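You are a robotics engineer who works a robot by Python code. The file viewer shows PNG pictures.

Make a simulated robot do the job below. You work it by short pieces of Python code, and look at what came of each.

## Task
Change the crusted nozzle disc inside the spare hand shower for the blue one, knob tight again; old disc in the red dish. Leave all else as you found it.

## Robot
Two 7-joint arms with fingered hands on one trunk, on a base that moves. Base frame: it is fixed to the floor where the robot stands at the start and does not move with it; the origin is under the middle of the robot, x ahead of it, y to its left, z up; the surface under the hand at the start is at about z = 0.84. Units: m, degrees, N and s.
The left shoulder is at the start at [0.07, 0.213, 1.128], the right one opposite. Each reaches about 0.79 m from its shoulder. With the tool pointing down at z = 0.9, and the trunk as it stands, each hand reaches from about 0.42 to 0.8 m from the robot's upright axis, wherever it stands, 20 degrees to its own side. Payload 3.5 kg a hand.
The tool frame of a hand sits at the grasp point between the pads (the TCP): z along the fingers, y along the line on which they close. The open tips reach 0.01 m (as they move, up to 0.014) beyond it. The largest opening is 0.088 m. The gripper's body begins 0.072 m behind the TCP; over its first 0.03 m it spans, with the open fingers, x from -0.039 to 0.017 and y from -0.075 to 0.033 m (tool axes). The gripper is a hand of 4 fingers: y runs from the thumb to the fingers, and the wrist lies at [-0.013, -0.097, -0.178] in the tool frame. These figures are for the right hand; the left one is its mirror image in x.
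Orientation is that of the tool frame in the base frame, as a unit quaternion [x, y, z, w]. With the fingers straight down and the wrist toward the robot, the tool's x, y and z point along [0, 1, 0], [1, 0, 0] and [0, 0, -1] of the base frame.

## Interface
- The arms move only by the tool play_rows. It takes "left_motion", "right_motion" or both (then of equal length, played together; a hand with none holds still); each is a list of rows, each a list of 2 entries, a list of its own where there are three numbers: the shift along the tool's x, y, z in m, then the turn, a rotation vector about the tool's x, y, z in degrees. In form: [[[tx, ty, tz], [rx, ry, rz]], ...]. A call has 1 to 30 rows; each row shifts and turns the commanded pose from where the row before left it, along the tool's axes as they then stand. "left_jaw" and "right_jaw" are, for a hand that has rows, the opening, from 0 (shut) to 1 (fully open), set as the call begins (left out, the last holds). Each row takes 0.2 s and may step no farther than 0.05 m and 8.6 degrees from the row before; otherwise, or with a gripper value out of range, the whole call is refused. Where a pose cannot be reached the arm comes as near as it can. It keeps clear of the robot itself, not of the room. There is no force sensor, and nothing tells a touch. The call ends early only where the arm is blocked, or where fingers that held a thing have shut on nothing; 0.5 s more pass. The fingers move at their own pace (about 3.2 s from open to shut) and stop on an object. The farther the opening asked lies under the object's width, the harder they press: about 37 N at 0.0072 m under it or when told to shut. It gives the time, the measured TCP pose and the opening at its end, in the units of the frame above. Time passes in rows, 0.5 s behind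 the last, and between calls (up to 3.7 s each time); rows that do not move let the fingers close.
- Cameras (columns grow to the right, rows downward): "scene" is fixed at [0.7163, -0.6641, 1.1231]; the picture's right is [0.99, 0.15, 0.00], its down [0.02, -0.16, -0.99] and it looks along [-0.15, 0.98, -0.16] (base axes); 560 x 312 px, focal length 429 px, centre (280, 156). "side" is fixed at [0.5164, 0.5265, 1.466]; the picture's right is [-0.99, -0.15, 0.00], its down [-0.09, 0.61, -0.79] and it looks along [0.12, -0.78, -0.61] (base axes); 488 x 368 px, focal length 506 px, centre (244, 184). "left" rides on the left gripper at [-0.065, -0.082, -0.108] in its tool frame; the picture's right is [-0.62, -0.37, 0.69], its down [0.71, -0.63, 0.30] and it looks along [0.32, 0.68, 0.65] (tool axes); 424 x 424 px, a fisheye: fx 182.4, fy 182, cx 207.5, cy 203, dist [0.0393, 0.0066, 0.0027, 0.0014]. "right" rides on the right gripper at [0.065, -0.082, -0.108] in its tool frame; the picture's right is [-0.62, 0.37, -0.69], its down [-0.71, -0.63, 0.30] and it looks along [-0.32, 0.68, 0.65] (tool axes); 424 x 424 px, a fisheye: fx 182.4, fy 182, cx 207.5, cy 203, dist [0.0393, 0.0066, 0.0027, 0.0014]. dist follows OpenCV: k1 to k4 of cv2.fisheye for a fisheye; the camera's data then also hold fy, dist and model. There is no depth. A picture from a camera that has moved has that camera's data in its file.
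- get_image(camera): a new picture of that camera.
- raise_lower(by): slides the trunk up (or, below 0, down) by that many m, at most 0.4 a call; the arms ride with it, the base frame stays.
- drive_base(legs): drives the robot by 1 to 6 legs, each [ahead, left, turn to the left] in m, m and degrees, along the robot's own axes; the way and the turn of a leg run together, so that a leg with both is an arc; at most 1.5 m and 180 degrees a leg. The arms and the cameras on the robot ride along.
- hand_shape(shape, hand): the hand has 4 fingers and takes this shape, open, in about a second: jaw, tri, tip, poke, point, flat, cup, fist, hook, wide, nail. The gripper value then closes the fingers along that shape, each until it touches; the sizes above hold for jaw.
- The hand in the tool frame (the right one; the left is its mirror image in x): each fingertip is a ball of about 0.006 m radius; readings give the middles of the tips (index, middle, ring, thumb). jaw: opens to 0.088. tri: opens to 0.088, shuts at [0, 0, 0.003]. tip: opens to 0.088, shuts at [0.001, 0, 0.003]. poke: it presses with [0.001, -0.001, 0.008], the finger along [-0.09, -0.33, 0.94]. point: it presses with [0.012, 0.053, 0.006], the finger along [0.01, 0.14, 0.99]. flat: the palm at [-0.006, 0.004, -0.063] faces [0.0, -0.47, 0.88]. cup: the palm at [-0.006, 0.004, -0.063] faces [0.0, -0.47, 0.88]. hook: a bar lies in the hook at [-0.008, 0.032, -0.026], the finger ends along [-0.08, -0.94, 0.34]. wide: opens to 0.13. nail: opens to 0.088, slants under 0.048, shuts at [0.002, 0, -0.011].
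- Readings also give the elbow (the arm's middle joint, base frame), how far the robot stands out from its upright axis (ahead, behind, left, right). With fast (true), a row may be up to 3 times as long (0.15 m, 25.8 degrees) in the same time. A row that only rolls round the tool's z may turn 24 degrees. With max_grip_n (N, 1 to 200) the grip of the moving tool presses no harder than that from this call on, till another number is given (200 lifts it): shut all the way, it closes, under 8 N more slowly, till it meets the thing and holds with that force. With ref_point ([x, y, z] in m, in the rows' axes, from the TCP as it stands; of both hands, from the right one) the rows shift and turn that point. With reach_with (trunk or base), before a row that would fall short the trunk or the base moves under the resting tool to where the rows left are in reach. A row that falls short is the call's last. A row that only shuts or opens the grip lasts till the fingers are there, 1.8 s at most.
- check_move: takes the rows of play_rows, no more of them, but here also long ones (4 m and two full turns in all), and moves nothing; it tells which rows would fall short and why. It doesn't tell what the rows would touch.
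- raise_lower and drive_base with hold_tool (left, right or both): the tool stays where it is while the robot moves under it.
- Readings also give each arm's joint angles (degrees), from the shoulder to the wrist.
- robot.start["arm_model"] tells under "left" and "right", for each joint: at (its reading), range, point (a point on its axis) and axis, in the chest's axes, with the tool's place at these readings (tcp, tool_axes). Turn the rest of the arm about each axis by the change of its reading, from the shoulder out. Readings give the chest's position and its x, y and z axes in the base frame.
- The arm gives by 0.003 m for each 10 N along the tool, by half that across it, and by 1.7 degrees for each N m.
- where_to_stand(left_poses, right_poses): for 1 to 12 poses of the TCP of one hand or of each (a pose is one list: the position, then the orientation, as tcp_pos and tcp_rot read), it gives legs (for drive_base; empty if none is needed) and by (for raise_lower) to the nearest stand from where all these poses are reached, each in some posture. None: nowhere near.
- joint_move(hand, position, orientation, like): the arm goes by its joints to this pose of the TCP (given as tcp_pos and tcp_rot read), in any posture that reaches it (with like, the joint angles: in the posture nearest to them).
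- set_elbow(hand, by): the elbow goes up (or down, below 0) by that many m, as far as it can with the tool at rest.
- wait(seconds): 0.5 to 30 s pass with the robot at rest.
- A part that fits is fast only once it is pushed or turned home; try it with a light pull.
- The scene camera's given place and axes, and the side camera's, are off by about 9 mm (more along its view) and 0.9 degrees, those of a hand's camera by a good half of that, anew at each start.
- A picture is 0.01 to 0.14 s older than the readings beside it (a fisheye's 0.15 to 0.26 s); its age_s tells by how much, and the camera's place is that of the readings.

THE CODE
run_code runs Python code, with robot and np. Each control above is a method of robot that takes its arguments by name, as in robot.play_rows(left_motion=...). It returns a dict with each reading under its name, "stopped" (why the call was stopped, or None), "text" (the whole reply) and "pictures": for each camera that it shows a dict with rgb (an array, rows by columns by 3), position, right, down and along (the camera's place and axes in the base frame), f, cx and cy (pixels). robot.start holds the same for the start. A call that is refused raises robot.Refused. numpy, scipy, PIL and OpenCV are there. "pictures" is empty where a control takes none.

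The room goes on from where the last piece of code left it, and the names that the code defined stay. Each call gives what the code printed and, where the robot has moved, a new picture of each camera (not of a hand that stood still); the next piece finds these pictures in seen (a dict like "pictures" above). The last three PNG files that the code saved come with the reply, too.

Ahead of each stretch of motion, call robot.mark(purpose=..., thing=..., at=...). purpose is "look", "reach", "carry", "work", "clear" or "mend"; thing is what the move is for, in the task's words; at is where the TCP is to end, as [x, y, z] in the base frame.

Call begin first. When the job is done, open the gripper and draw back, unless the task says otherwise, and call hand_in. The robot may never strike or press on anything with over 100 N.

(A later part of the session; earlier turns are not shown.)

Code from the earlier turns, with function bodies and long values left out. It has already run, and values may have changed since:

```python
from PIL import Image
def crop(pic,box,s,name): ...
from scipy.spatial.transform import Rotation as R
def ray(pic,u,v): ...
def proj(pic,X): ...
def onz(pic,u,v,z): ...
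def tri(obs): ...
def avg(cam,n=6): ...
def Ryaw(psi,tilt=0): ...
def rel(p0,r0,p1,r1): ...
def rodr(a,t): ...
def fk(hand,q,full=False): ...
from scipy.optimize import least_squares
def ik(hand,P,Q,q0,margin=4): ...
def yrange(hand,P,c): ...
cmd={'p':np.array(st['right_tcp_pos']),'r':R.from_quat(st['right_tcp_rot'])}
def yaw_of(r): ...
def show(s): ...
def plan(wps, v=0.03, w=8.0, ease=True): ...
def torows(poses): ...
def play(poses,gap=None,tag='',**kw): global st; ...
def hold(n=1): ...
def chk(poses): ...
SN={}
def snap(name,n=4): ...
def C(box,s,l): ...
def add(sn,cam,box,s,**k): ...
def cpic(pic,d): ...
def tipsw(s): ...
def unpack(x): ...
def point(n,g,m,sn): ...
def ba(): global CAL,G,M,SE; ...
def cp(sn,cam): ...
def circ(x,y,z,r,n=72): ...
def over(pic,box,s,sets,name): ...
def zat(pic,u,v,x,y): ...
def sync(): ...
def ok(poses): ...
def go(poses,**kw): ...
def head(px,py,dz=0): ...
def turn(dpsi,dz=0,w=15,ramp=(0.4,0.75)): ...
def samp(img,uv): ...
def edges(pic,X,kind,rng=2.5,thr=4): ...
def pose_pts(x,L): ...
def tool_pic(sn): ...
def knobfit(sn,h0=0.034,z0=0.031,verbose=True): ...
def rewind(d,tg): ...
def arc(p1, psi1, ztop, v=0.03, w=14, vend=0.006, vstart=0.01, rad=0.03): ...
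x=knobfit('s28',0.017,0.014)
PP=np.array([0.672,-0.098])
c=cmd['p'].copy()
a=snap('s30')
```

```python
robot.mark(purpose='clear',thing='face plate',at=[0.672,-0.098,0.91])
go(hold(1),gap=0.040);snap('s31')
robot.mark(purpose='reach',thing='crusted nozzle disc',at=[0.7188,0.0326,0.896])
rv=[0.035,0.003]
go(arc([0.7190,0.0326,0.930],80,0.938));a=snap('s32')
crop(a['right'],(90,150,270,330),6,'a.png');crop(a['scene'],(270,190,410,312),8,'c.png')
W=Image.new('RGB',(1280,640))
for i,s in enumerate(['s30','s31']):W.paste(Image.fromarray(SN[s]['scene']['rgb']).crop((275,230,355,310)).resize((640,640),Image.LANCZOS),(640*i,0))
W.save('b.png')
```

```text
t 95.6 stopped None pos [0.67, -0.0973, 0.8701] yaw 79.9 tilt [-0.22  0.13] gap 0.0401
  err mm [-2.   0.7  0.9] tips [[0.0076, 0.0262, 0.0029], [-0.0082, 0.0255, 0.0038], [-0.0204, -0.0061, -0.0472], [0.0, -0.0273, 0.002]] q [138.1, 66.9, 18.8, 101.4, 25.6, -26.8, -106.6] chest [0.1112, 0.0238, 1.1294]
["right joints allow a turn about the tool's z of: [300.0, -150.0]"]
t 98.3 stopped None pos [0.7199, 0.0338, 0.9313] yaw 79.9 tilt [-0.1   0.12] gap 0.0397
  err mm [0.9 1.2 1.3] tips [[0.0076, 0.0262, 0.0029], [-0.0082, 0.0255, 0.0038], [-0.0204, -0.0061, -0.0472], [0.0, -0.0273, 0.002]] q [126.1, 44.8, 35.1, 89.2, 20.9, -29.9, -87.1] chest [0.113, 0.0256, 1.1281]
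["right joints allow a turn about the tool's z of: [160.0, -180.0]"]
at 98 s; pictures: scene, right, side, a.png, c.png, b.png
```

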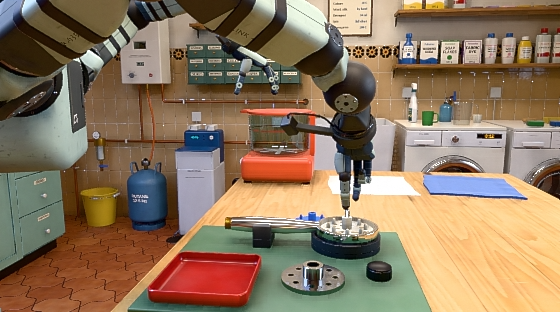

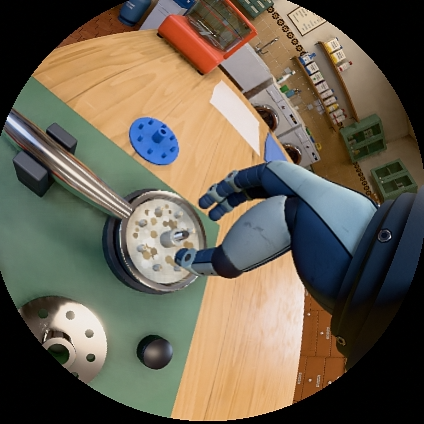

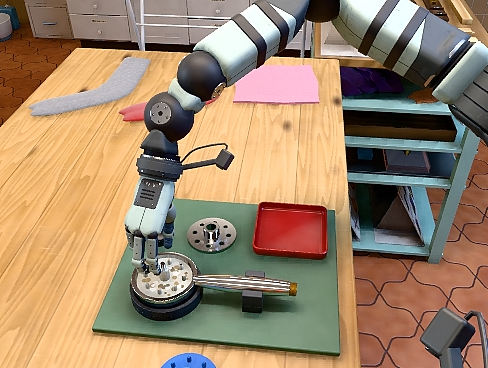

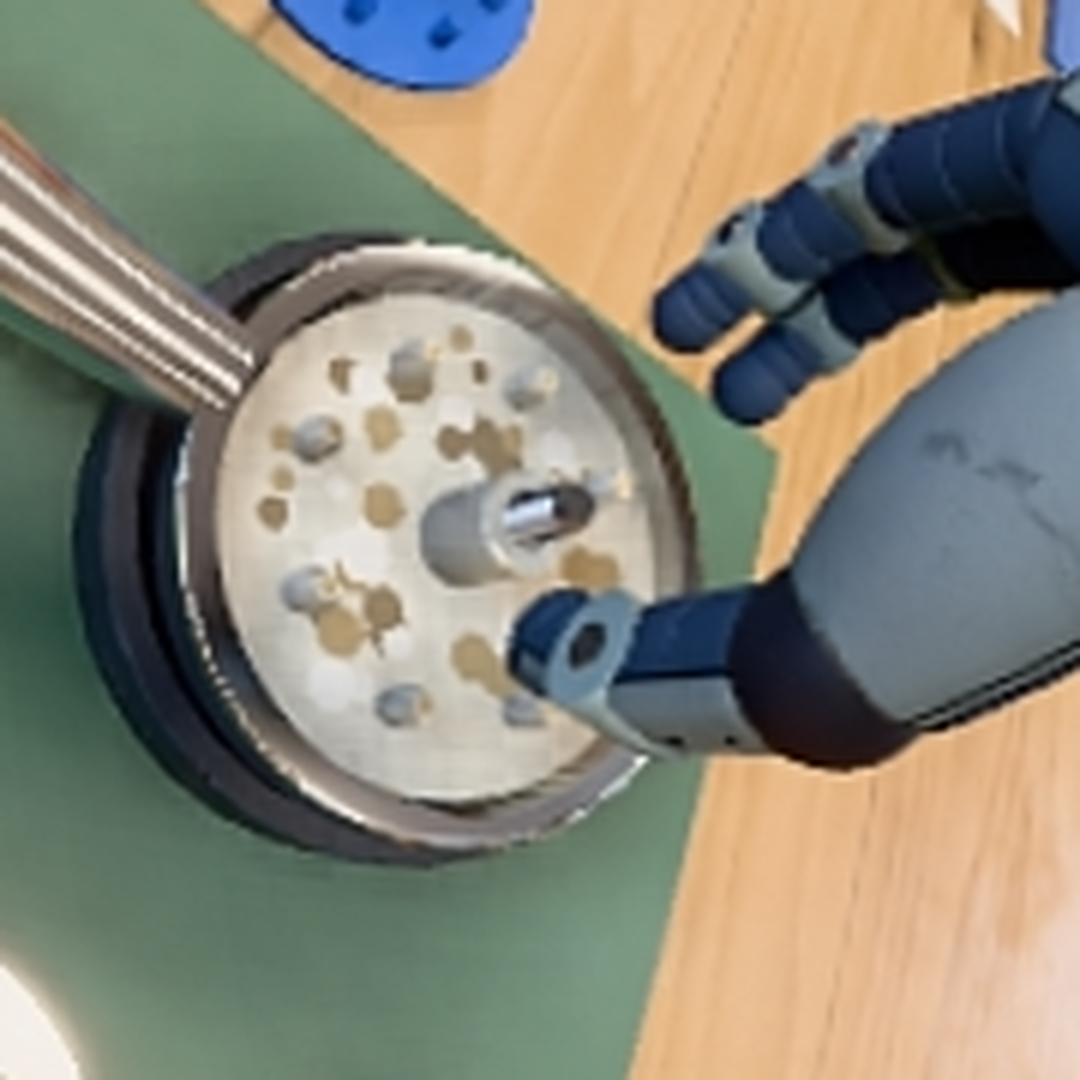

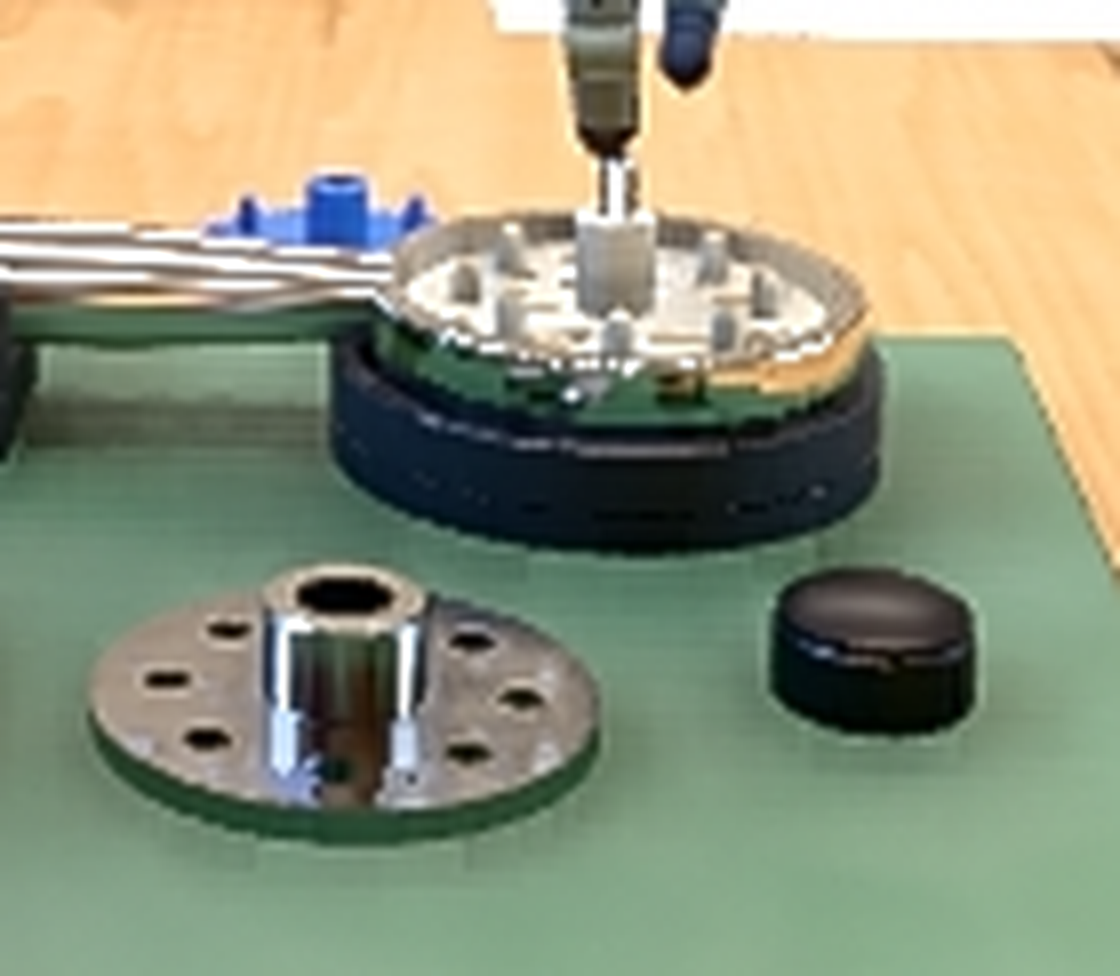

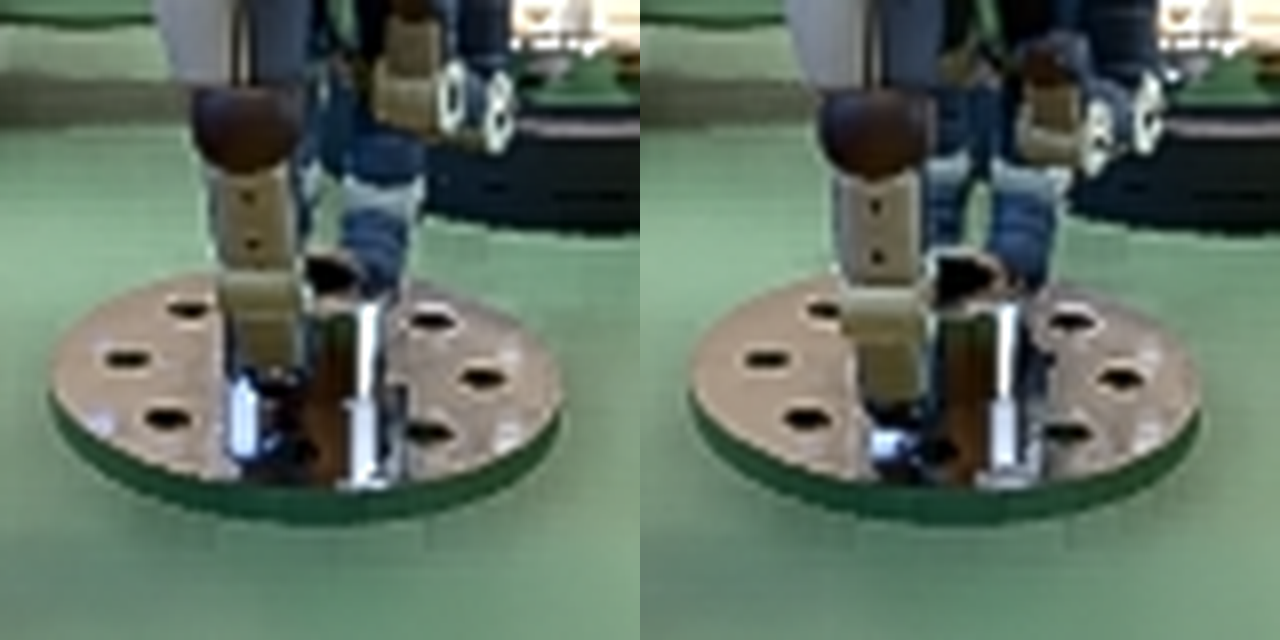

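```python
def pp(x,L): return R.from_rotvec([x[3],x[4],0]).apply(L)+x[:3]
def ring8(a0,r,z):
    a=np.radians(a0+45*np.arange(8));return np.c_[r*np.cos(a),r*np.sin(a),np.full(8,z)]
def fitc(pic,x0,specs,free,its=(4,3,1.5,1.5),prior=None,pts=None):
    # specs: (fun(x)->3D circle points, kind, mask(uv,n))
    x=np.array(x0,float);free=list(free)
    for rg in its:
        E=[]
        for fun,kind,mk in specs:
            e,n,m=edges(pic,fun(x),kind,rg,6);m&=mk(e,n);E.append((fun,e,n,m))
        def f(y):
            z=x.copy();z[free]=y
            out=[((proj(pic,fun(z))-e)*n).sum(1)[m] for fun,e,n,m in E]
            if prior is not None: out.append(prior(z))
            return np.concatenate(out)
        s=least_squares(f,x[free],loss='cauchy',f_scale=0.3,x_scale='jac');x[free]=s.x
    print('   n',[int(e[3].sum()) for e in E],'med',np.median(np.abs(s.fun)).round(2))
    return x
x26=knobfit('s26',0.017,0.048)
pic=tool_pic('s32')
notthumb=lambda e:~((e[:,0]>172)&(e[:,1]>245)&(e[:,1]<280)&(e[:,1]-262<(e[:,0]-172)*0.8))
x=fitc(pic,[-0.001,0,0.0445,x26[3],x26[4],0.042,0.0072,-0.0135],[
 (lambda x:pp(x,circ(0,0,0,0.0445,120)),'out-',lambda e,n:(n[:,0]<-0.6)),
 (lambda x:pp(x,circ(0,0,0.0058,x[5],120)),'out-',lambda e,n:(n[:,0]>-0.1)&notthumb(e)),
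 (lambda x:pp(x,circ(0,0,0.0058,x[6],40)),'out+',lambda e,n:(n[:,0]<0)),
 (lambda x:pp(x,circ(0,0,0.0005,0.0498,120)),'any',lambda e,n:(n[:,0]>0.3)&notthumb(e))],[0,1,2,5,6])
print(x*1000)
over(pic,(100,180,220,300),9,[pp(x,circ(0,0,0,0.0445)),pp(x,circ(0,0,0.0058,x[5])),pp(x,circ(0,0,0.0058,x[6],30)),pp(x,circ(0,0,x[7],x[6],30)),pp(x,circ(0,0,-0.026,0.0035,20)),pp(x,circ(0,0,0.0005,0.0498))],'a.png')
over(tool_pic('s26'),(100,180,220,300),9,[pp(x26,circ(0,0,0,0.0442)),pp(x26,circ(0,0,0.0005,0.0498))],'b.png')
x32=x
```

```text
s26 plate in tool [-2.9 -0.7 48.6] [0.6 0.9] knob h 16.5 80 23 0.11
   n [32, 51, 20, 36] med 0.11
[  0.80175621  -2.94373642  41.60458872  10.61725553  14.94465498
  42.29428727   8.1698569  -13.5       ]
at 98 s; pictures: a.png, b.png
```

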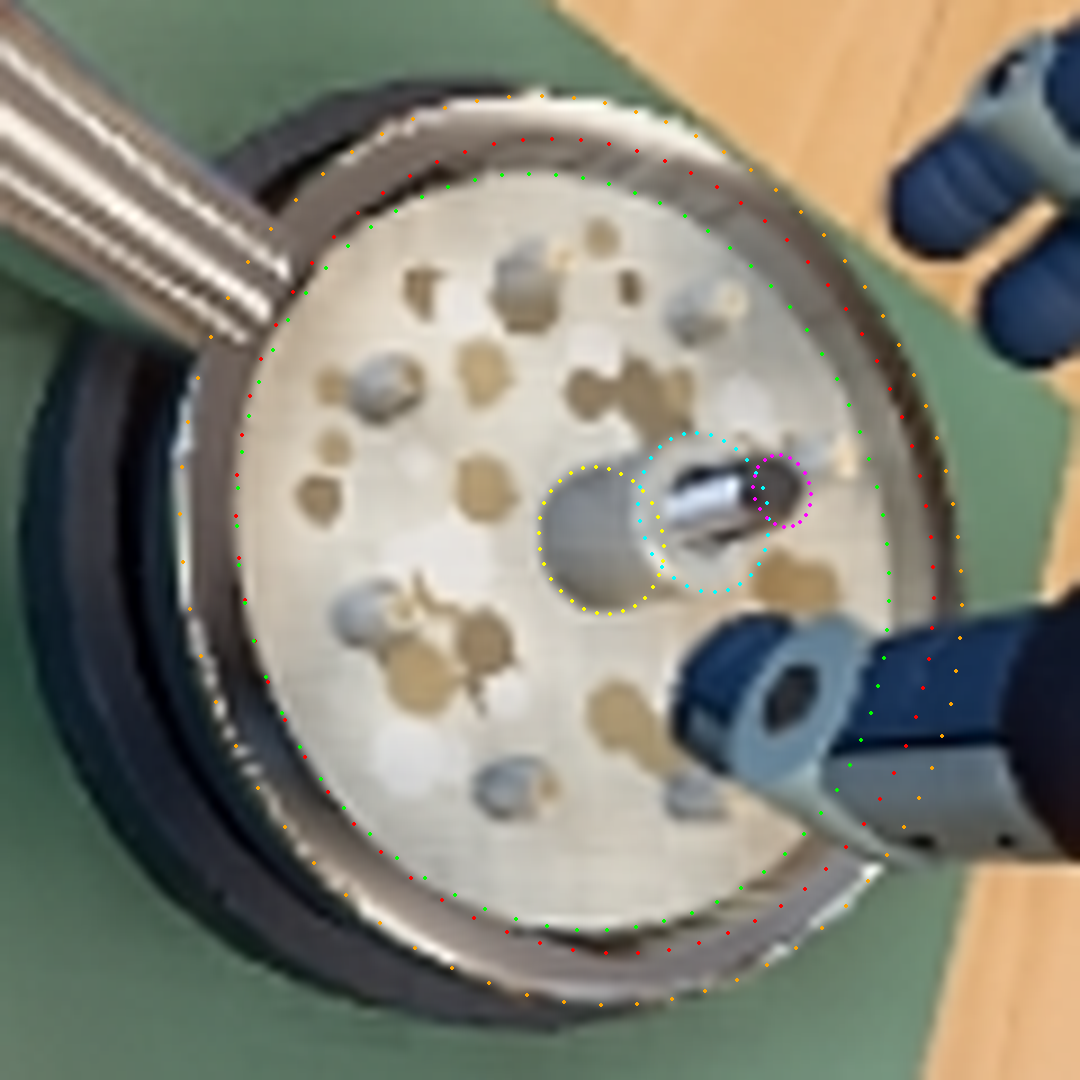

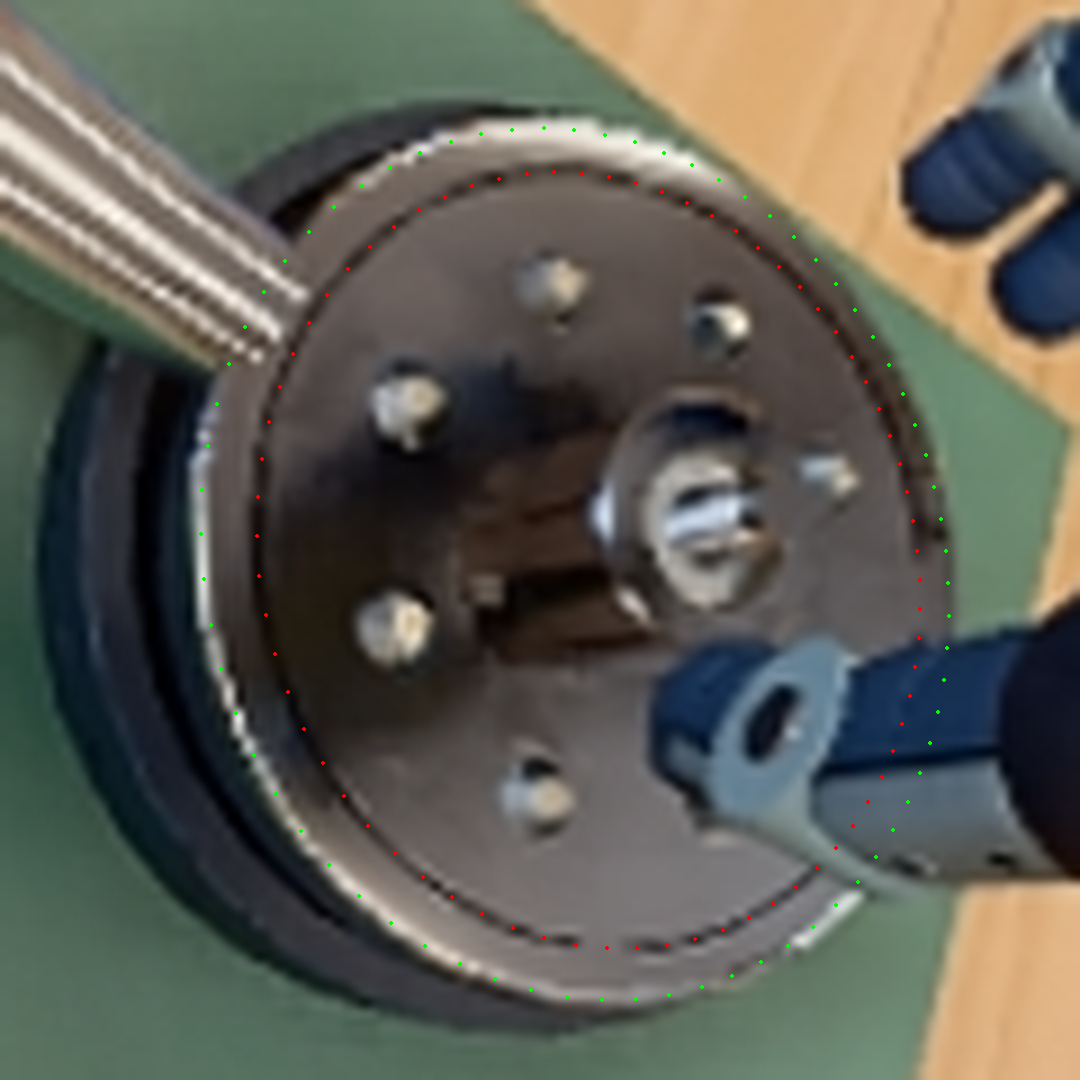

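```python
y=fitc(tool_pic('s26'),list(x26[:5])+[0.0505],[(lambda x:pp(x,circ(0,0,0.0005,x[5],120)),'any',lambda e,n:(n[:,0]>0.3)&notthumb(e))],[5]);RO=y[5];print(RO)
x=fitc(pic,[-0.001,0,0.0445,x26[3],x26[4],0.042,0.008,-0.0135],[
 (lambda x:pp(x,circ(0,0,0,0.0447,120)),'out-',lambda e,n:(n[:,0]<-0.6)),
 (lambda x:pp(x,circ(0,0,0.0058,x[5],120)),'out-',lambda e,n:(n[:,0]>-0.1)&notthumb(e)),
 (lambda x:pp(x,circ(0,0,0.0058,x[6],40)),'out+',lambda e,n:(n[:,0]<0)),
 (lambda x:pp(x,circ(0,0,0.0005,RO,120)),'any',lambda e,n:(n[:,0]>0.3)&notthumb(e))],[0,1,2,5,6])
print((x*1000).round(1));x32=x
over(pic,(100,180,220,300),9,[pp(x,circ(0,0,0,0.0447)),pp(x,circ(0,0,0.0058,x[5])),pp(x,circ(0,0,0.0058,x[6],30)),pp(x,circ(0,0,x[7],x[6],30)),pp(x,circ(0,0,-0.026,0.0035,20)),pp(x,circ(0,0,0.0005,RO))],'a.png')
hubw=cmd['p']+cmd['r'].apply(pp(x,np.array([[0,0,-0.005]]))[0]);print(hubw)
```

```text
n [37] med 0.2
0.05113724619574068
   n [33, 52, 20, 38] med 0.11
[  0.2  -1.9  44.1  10.6  14.9  43.1   8.  -13.5]
[0.71853182 0.03075797 0.89091889]
at 98 s; pictures: a.png
```

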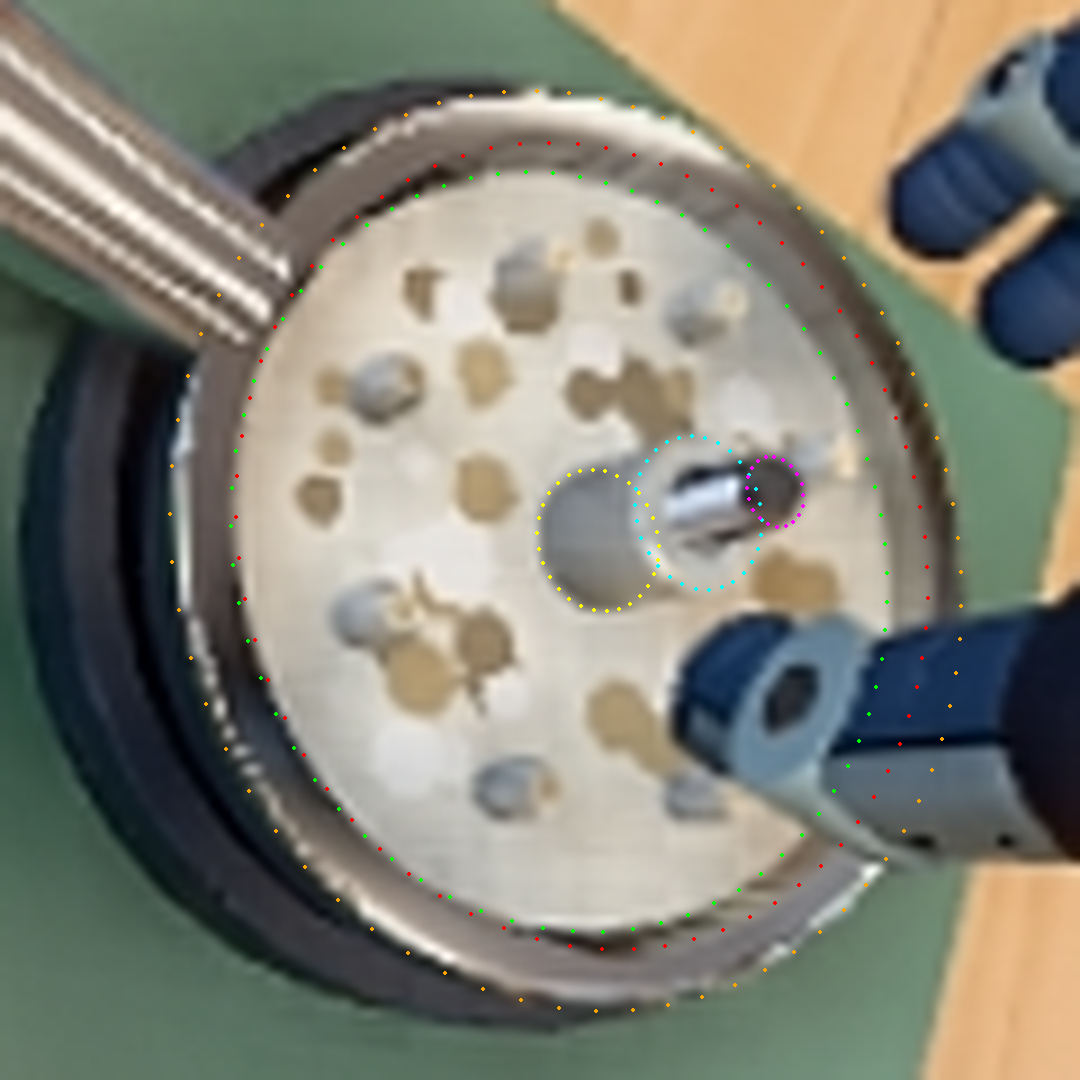

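```python
go(plan([([0.7186,0.0316,0.914],80),([0.7186,0.0316,0.8950],80)],v=0.01),gap=0.028);snap('s33')
go(hold(1),gap=0,max_grip_n=10);a=snap('s34')
crop(SN['s33']['right'],(110,150,290,330),6,'b.png');crop(a['right'],(110,150,290,330),6,'a.png');crop(a['scene'],(290,180,410,290),9,'c.png')
```

```text
t 99.8 stopped None pos [0.7175, 0.031, 0.8962] yaw 79.9 tilt [-0.1   0.12] gap 0.0288
  err mm [-1.1 -0.6  1.2] tips [[0.0064, 0.0195, 0.003], [-0.0082, 0.0196, 0.0029], [-0.0204, -0.0061, -0.0472], [0.0003, -0.021, 0.0025]] q [121.6, 45.0, 34.3, 89.0, 17.4, -27.1, -88.4] chest [0.1129, 0.0257, 1.1281]
["right joints allow a turn about the tool's z of: [160.0, -180.0]"]
t 101.7 stopped None pos [0.7176, 0.0313, 0.8966] yaw 79.9 tilt [-0.1   0.12] gap 0.0084
  err mm [-1.  -0.3  1.6] tips [[0.0071, 0.0081, 0.004], [-0.0073, 0.0083, 0.0035], [-0.0208, -0.0057, -0.0512], [-0.0001, -0.014, 0.0029]] q [121.6, 45.0, 34.4, 89.0, 17.4, -27.2, -88.3] chest [0.113, 0.0258, 1.1281]
["right joints allow a turn about the tool's z of: [160.0, -180.0]"]
at 102 s; pictures: scene, right, side, b.png, a.png, c.png
```

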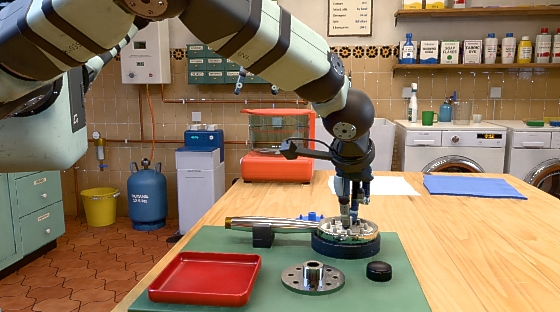

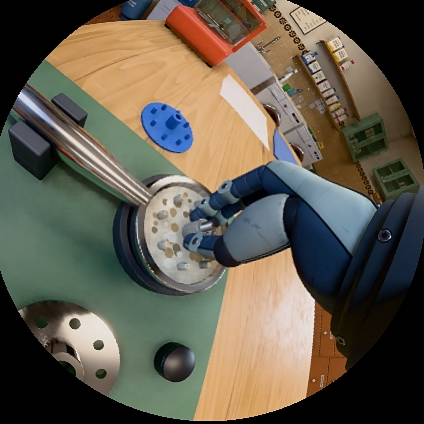

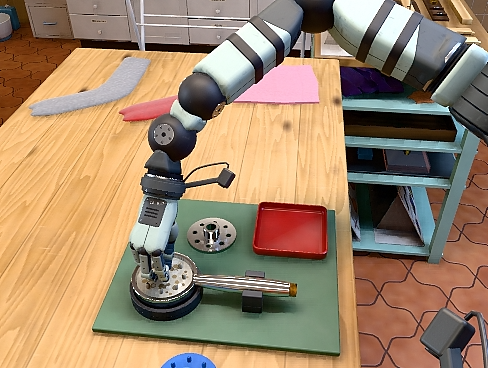

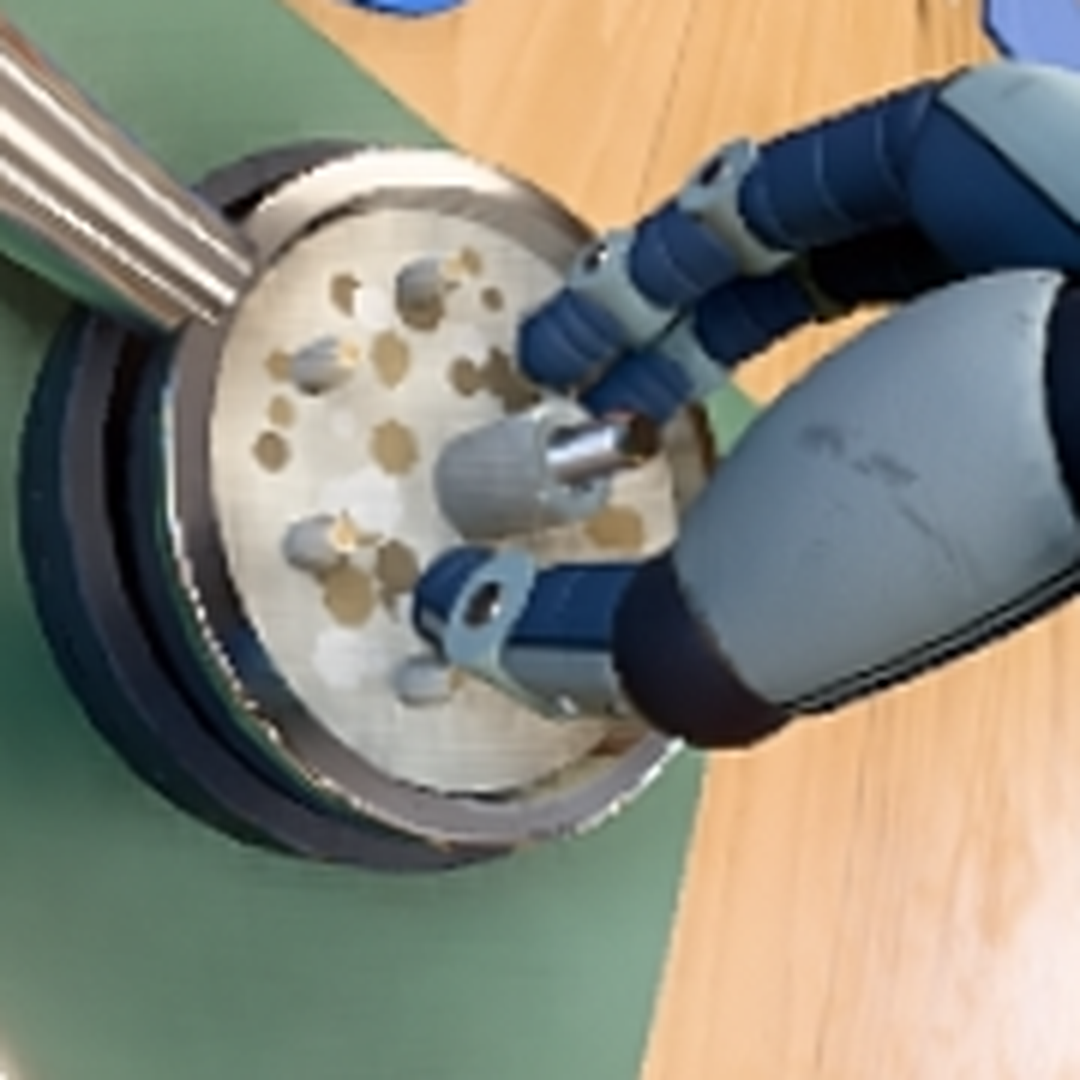

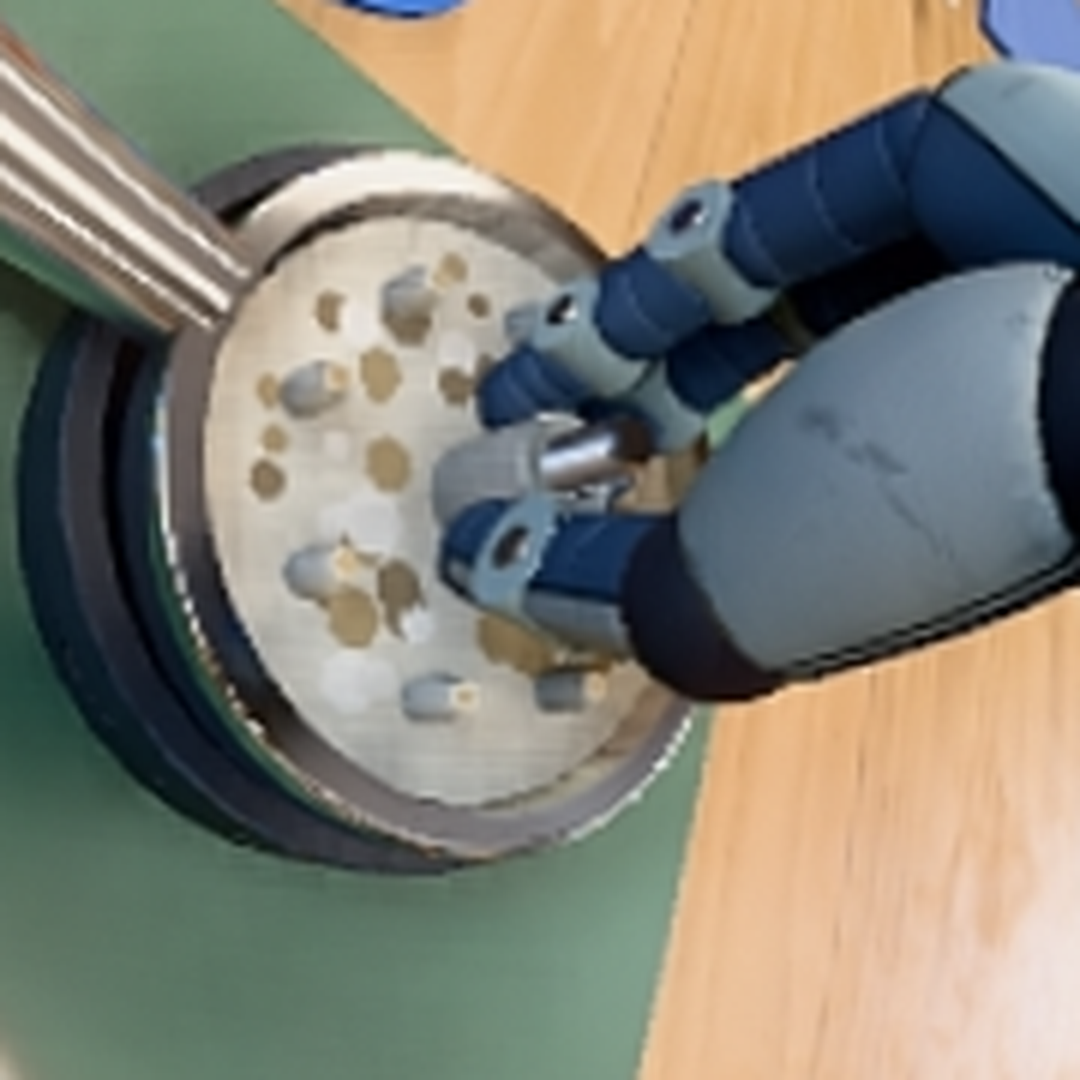

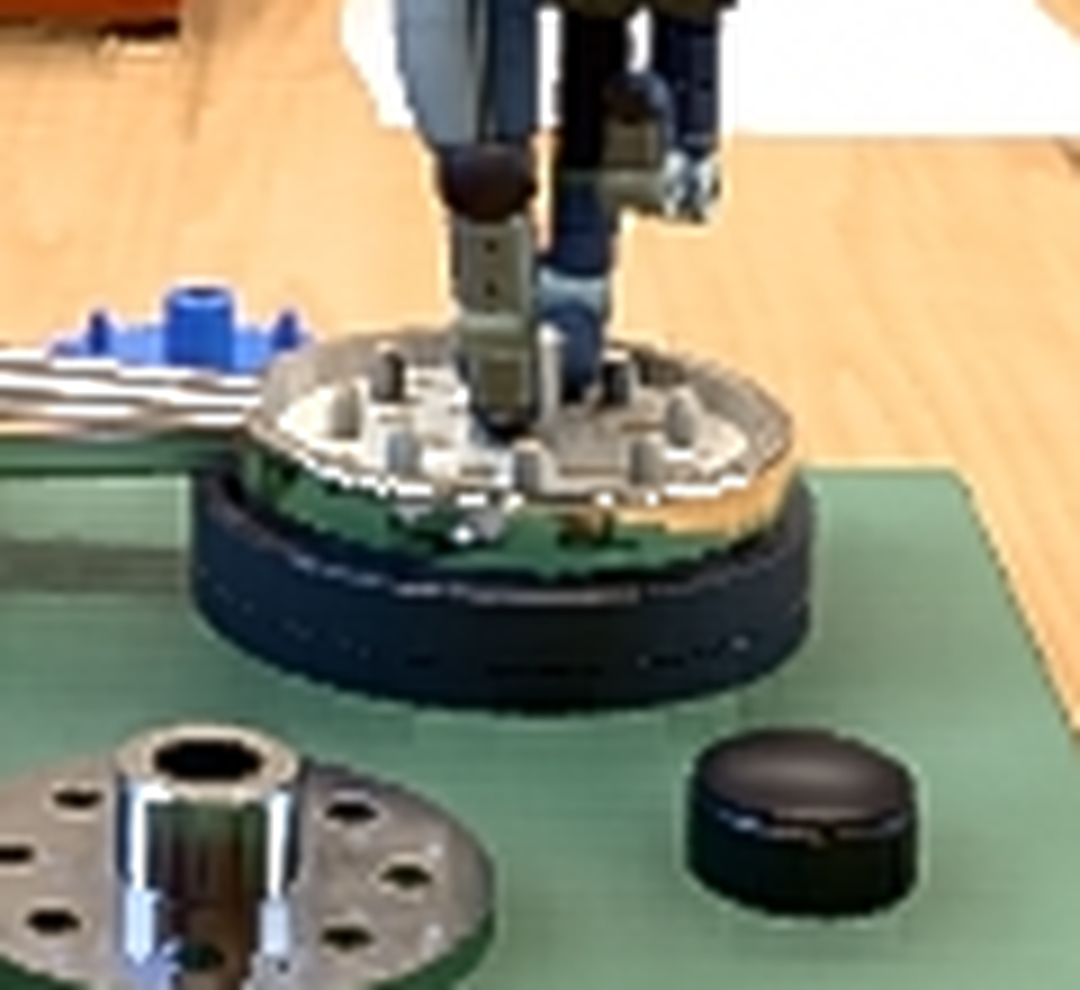

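```python
robot.mark(purpose='carry',thing='crusted nozzle disc to the red dish',at=[0.535,-0.122,0.872])
c=cmd['p'].copy()
go(plan([(c+[0.0003,0,0.018],80)],v=0.004));a=snap('s35')
crop(a['right'],(110,150,290,330),6,'a.png');crop(a['scene'],(290,180,410,290),9,'c.png')
# dish
Sd,Sc=cp('s32','side'),cp('s32','scene')
def sq(cx,cy,z,h,a,n=20):
    t=np.linspace(-1,1,n);Lq=np.r_[np.c_[t,0*t+1],np.c_[t,0*t-1],np.c_[0*t+1,t],np.c_[0*t-1,t]]*h
    return R.from_euler('z',a,degrees=True).apply(np.c_[Lq,np.zeros(len(Lq))])+[cx,cy,z]
for u,v in [(254,249),(260,204),(326,207),(327,253)]:print(onz(Sd,u,v,0.868).round(3))
for u,v in [(260.5,255),(247,294.5),(148.5,290),(181,252)]:print(onz(Sc,u,v,0.868).round(3))
over(Sc,(130,235,290,312),7,[sq(0.533,-0.126,0.868,0.062,2),sq(0.533,-0.126,0.853,0.057,2)],'b.png')
```

```text
t 103.2 stopped None pos [0.7181, 0.0331, 0.915] yaw 79.9 tilt [-0.1   0.12] gap 0.0094
  err mm [-0.8  1.5  2. ] tips [[0.0071, 0.0081, 0.004], [-0.0073, 0.0083, 0.0035], [-0.0212, -0.0043, -0.0551], [-0.0002, -0.0115, 0.0025]] q [124.2, 44.8, 34.3, 89.3, 18.9, -28.5, -87.4] chest [0.1129, 0.0257, 1.1281]
["right joints allow a turn about the tool's z of: [160.0, -180.0]"]
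[ 0.591 -0.063  0.868]
[ 0.596 -0.18   0.868]
[ 0.475 -0.19   0.868]
[ 0.47  -0.072  0.868]
[ 0.591 -0.064  0.868]
[ 0.599 -0.183  0.868]
[ 0.476 -0.189  0.868]
[ 0.471 -0.069  0.868]
at 103 s; pictures: scene, right, side, a.png, c.png, b.png
```

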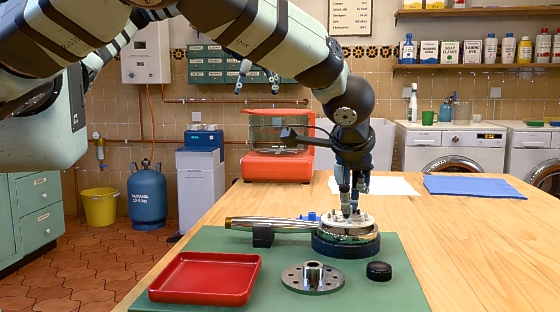

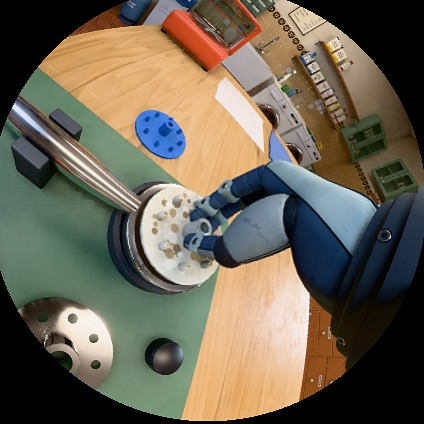

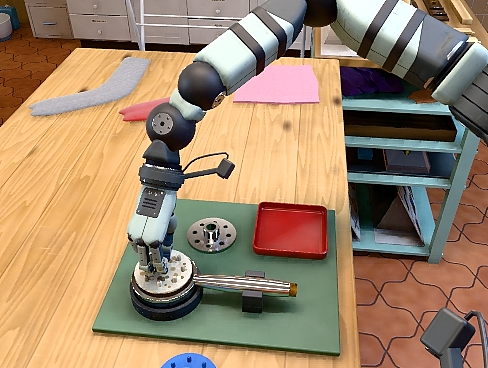

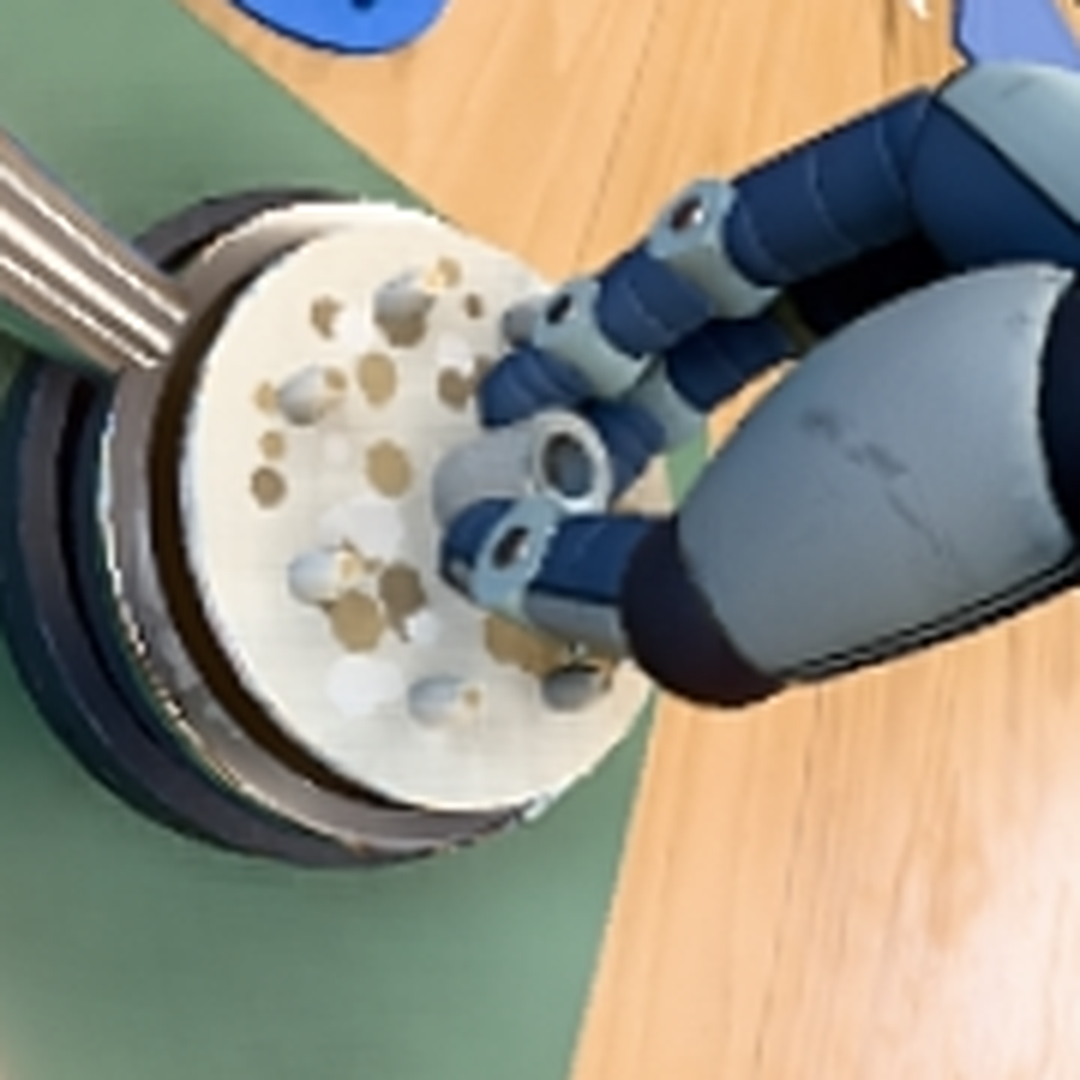

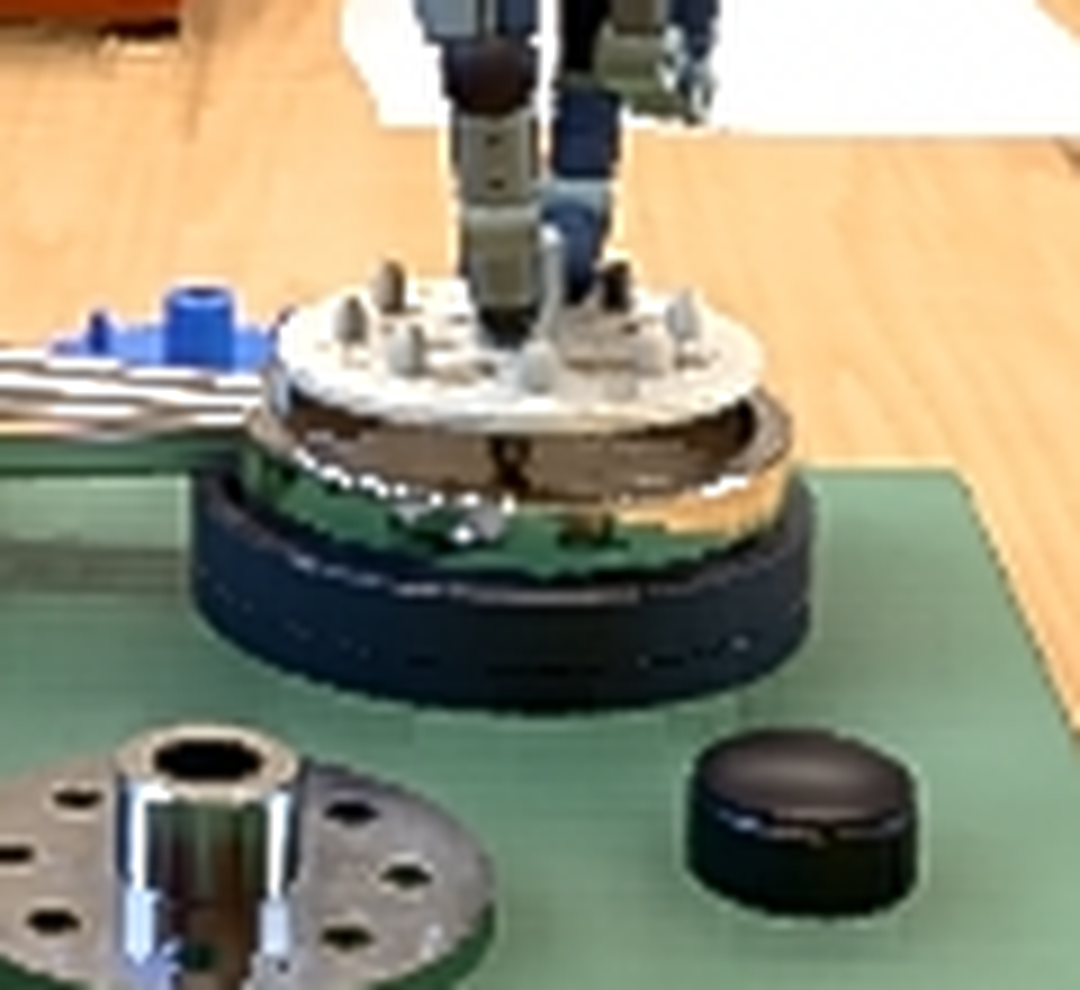

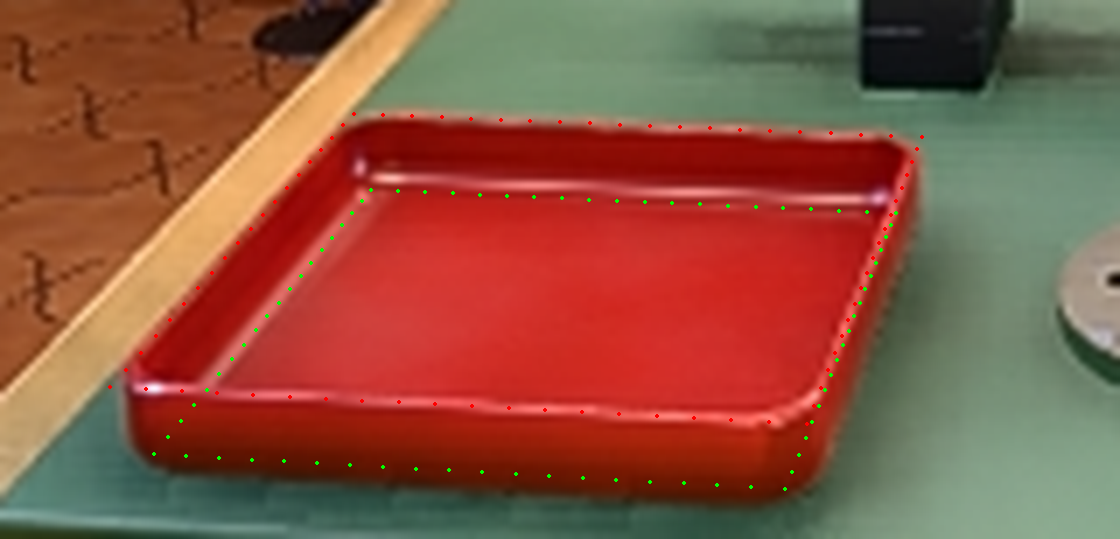

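```python
rv=[0.012,0.03]
for y in (80,95,110,125):
    ps=arc([0.535,-0.125,0.8712],y,0.955,vstart=0.003,vend=0.002)
    if ok(ps):break
print(y,len(ps),[p[0].round(3).tolist() for p in ps[:6]])
go(ps);a=snap('s36')
crop(a['right'],(70,130,290,350),5,'a.png');crop(a['scene'],(130,200,410,312),4,'c.png');crop(a['side'],(110,200,250,340),8,'b.png')
```

```text
80 18 [[0.719, 0.032, 0.919], [0.719, 0.032, 0.929], [0.719, 0.032, 0.944], [0.707, 0.022, 0.954], [0.689, 0.006, 0.955], [0.667, -0.013, 0.955]]
t 107.3 stopped None pos [0.5336, -0.1254, 0.8749] yaw 79.9 tilt [-0.09  0.24] gap 0.0086
  err mm [-1.4 -0.4  3.7] tips [[0.0073, 0.0076, 0.0033], [-0.0084, 0.0073, 0.0037], [-0.0212, -0.0043, -0.0551], [0.0011, -0.0114, 0.0026]] q [141.0, 107.0, 46.4, 130.8, 69.5, -10.2, -114.4] chest [0.11, 0.0235, 1.1282]
["right joints allow a turn about the tool's z of: [30.0, -70.0]"]
at 107 s; pictures: scene, right, side, a.png, c.png, b.png
```

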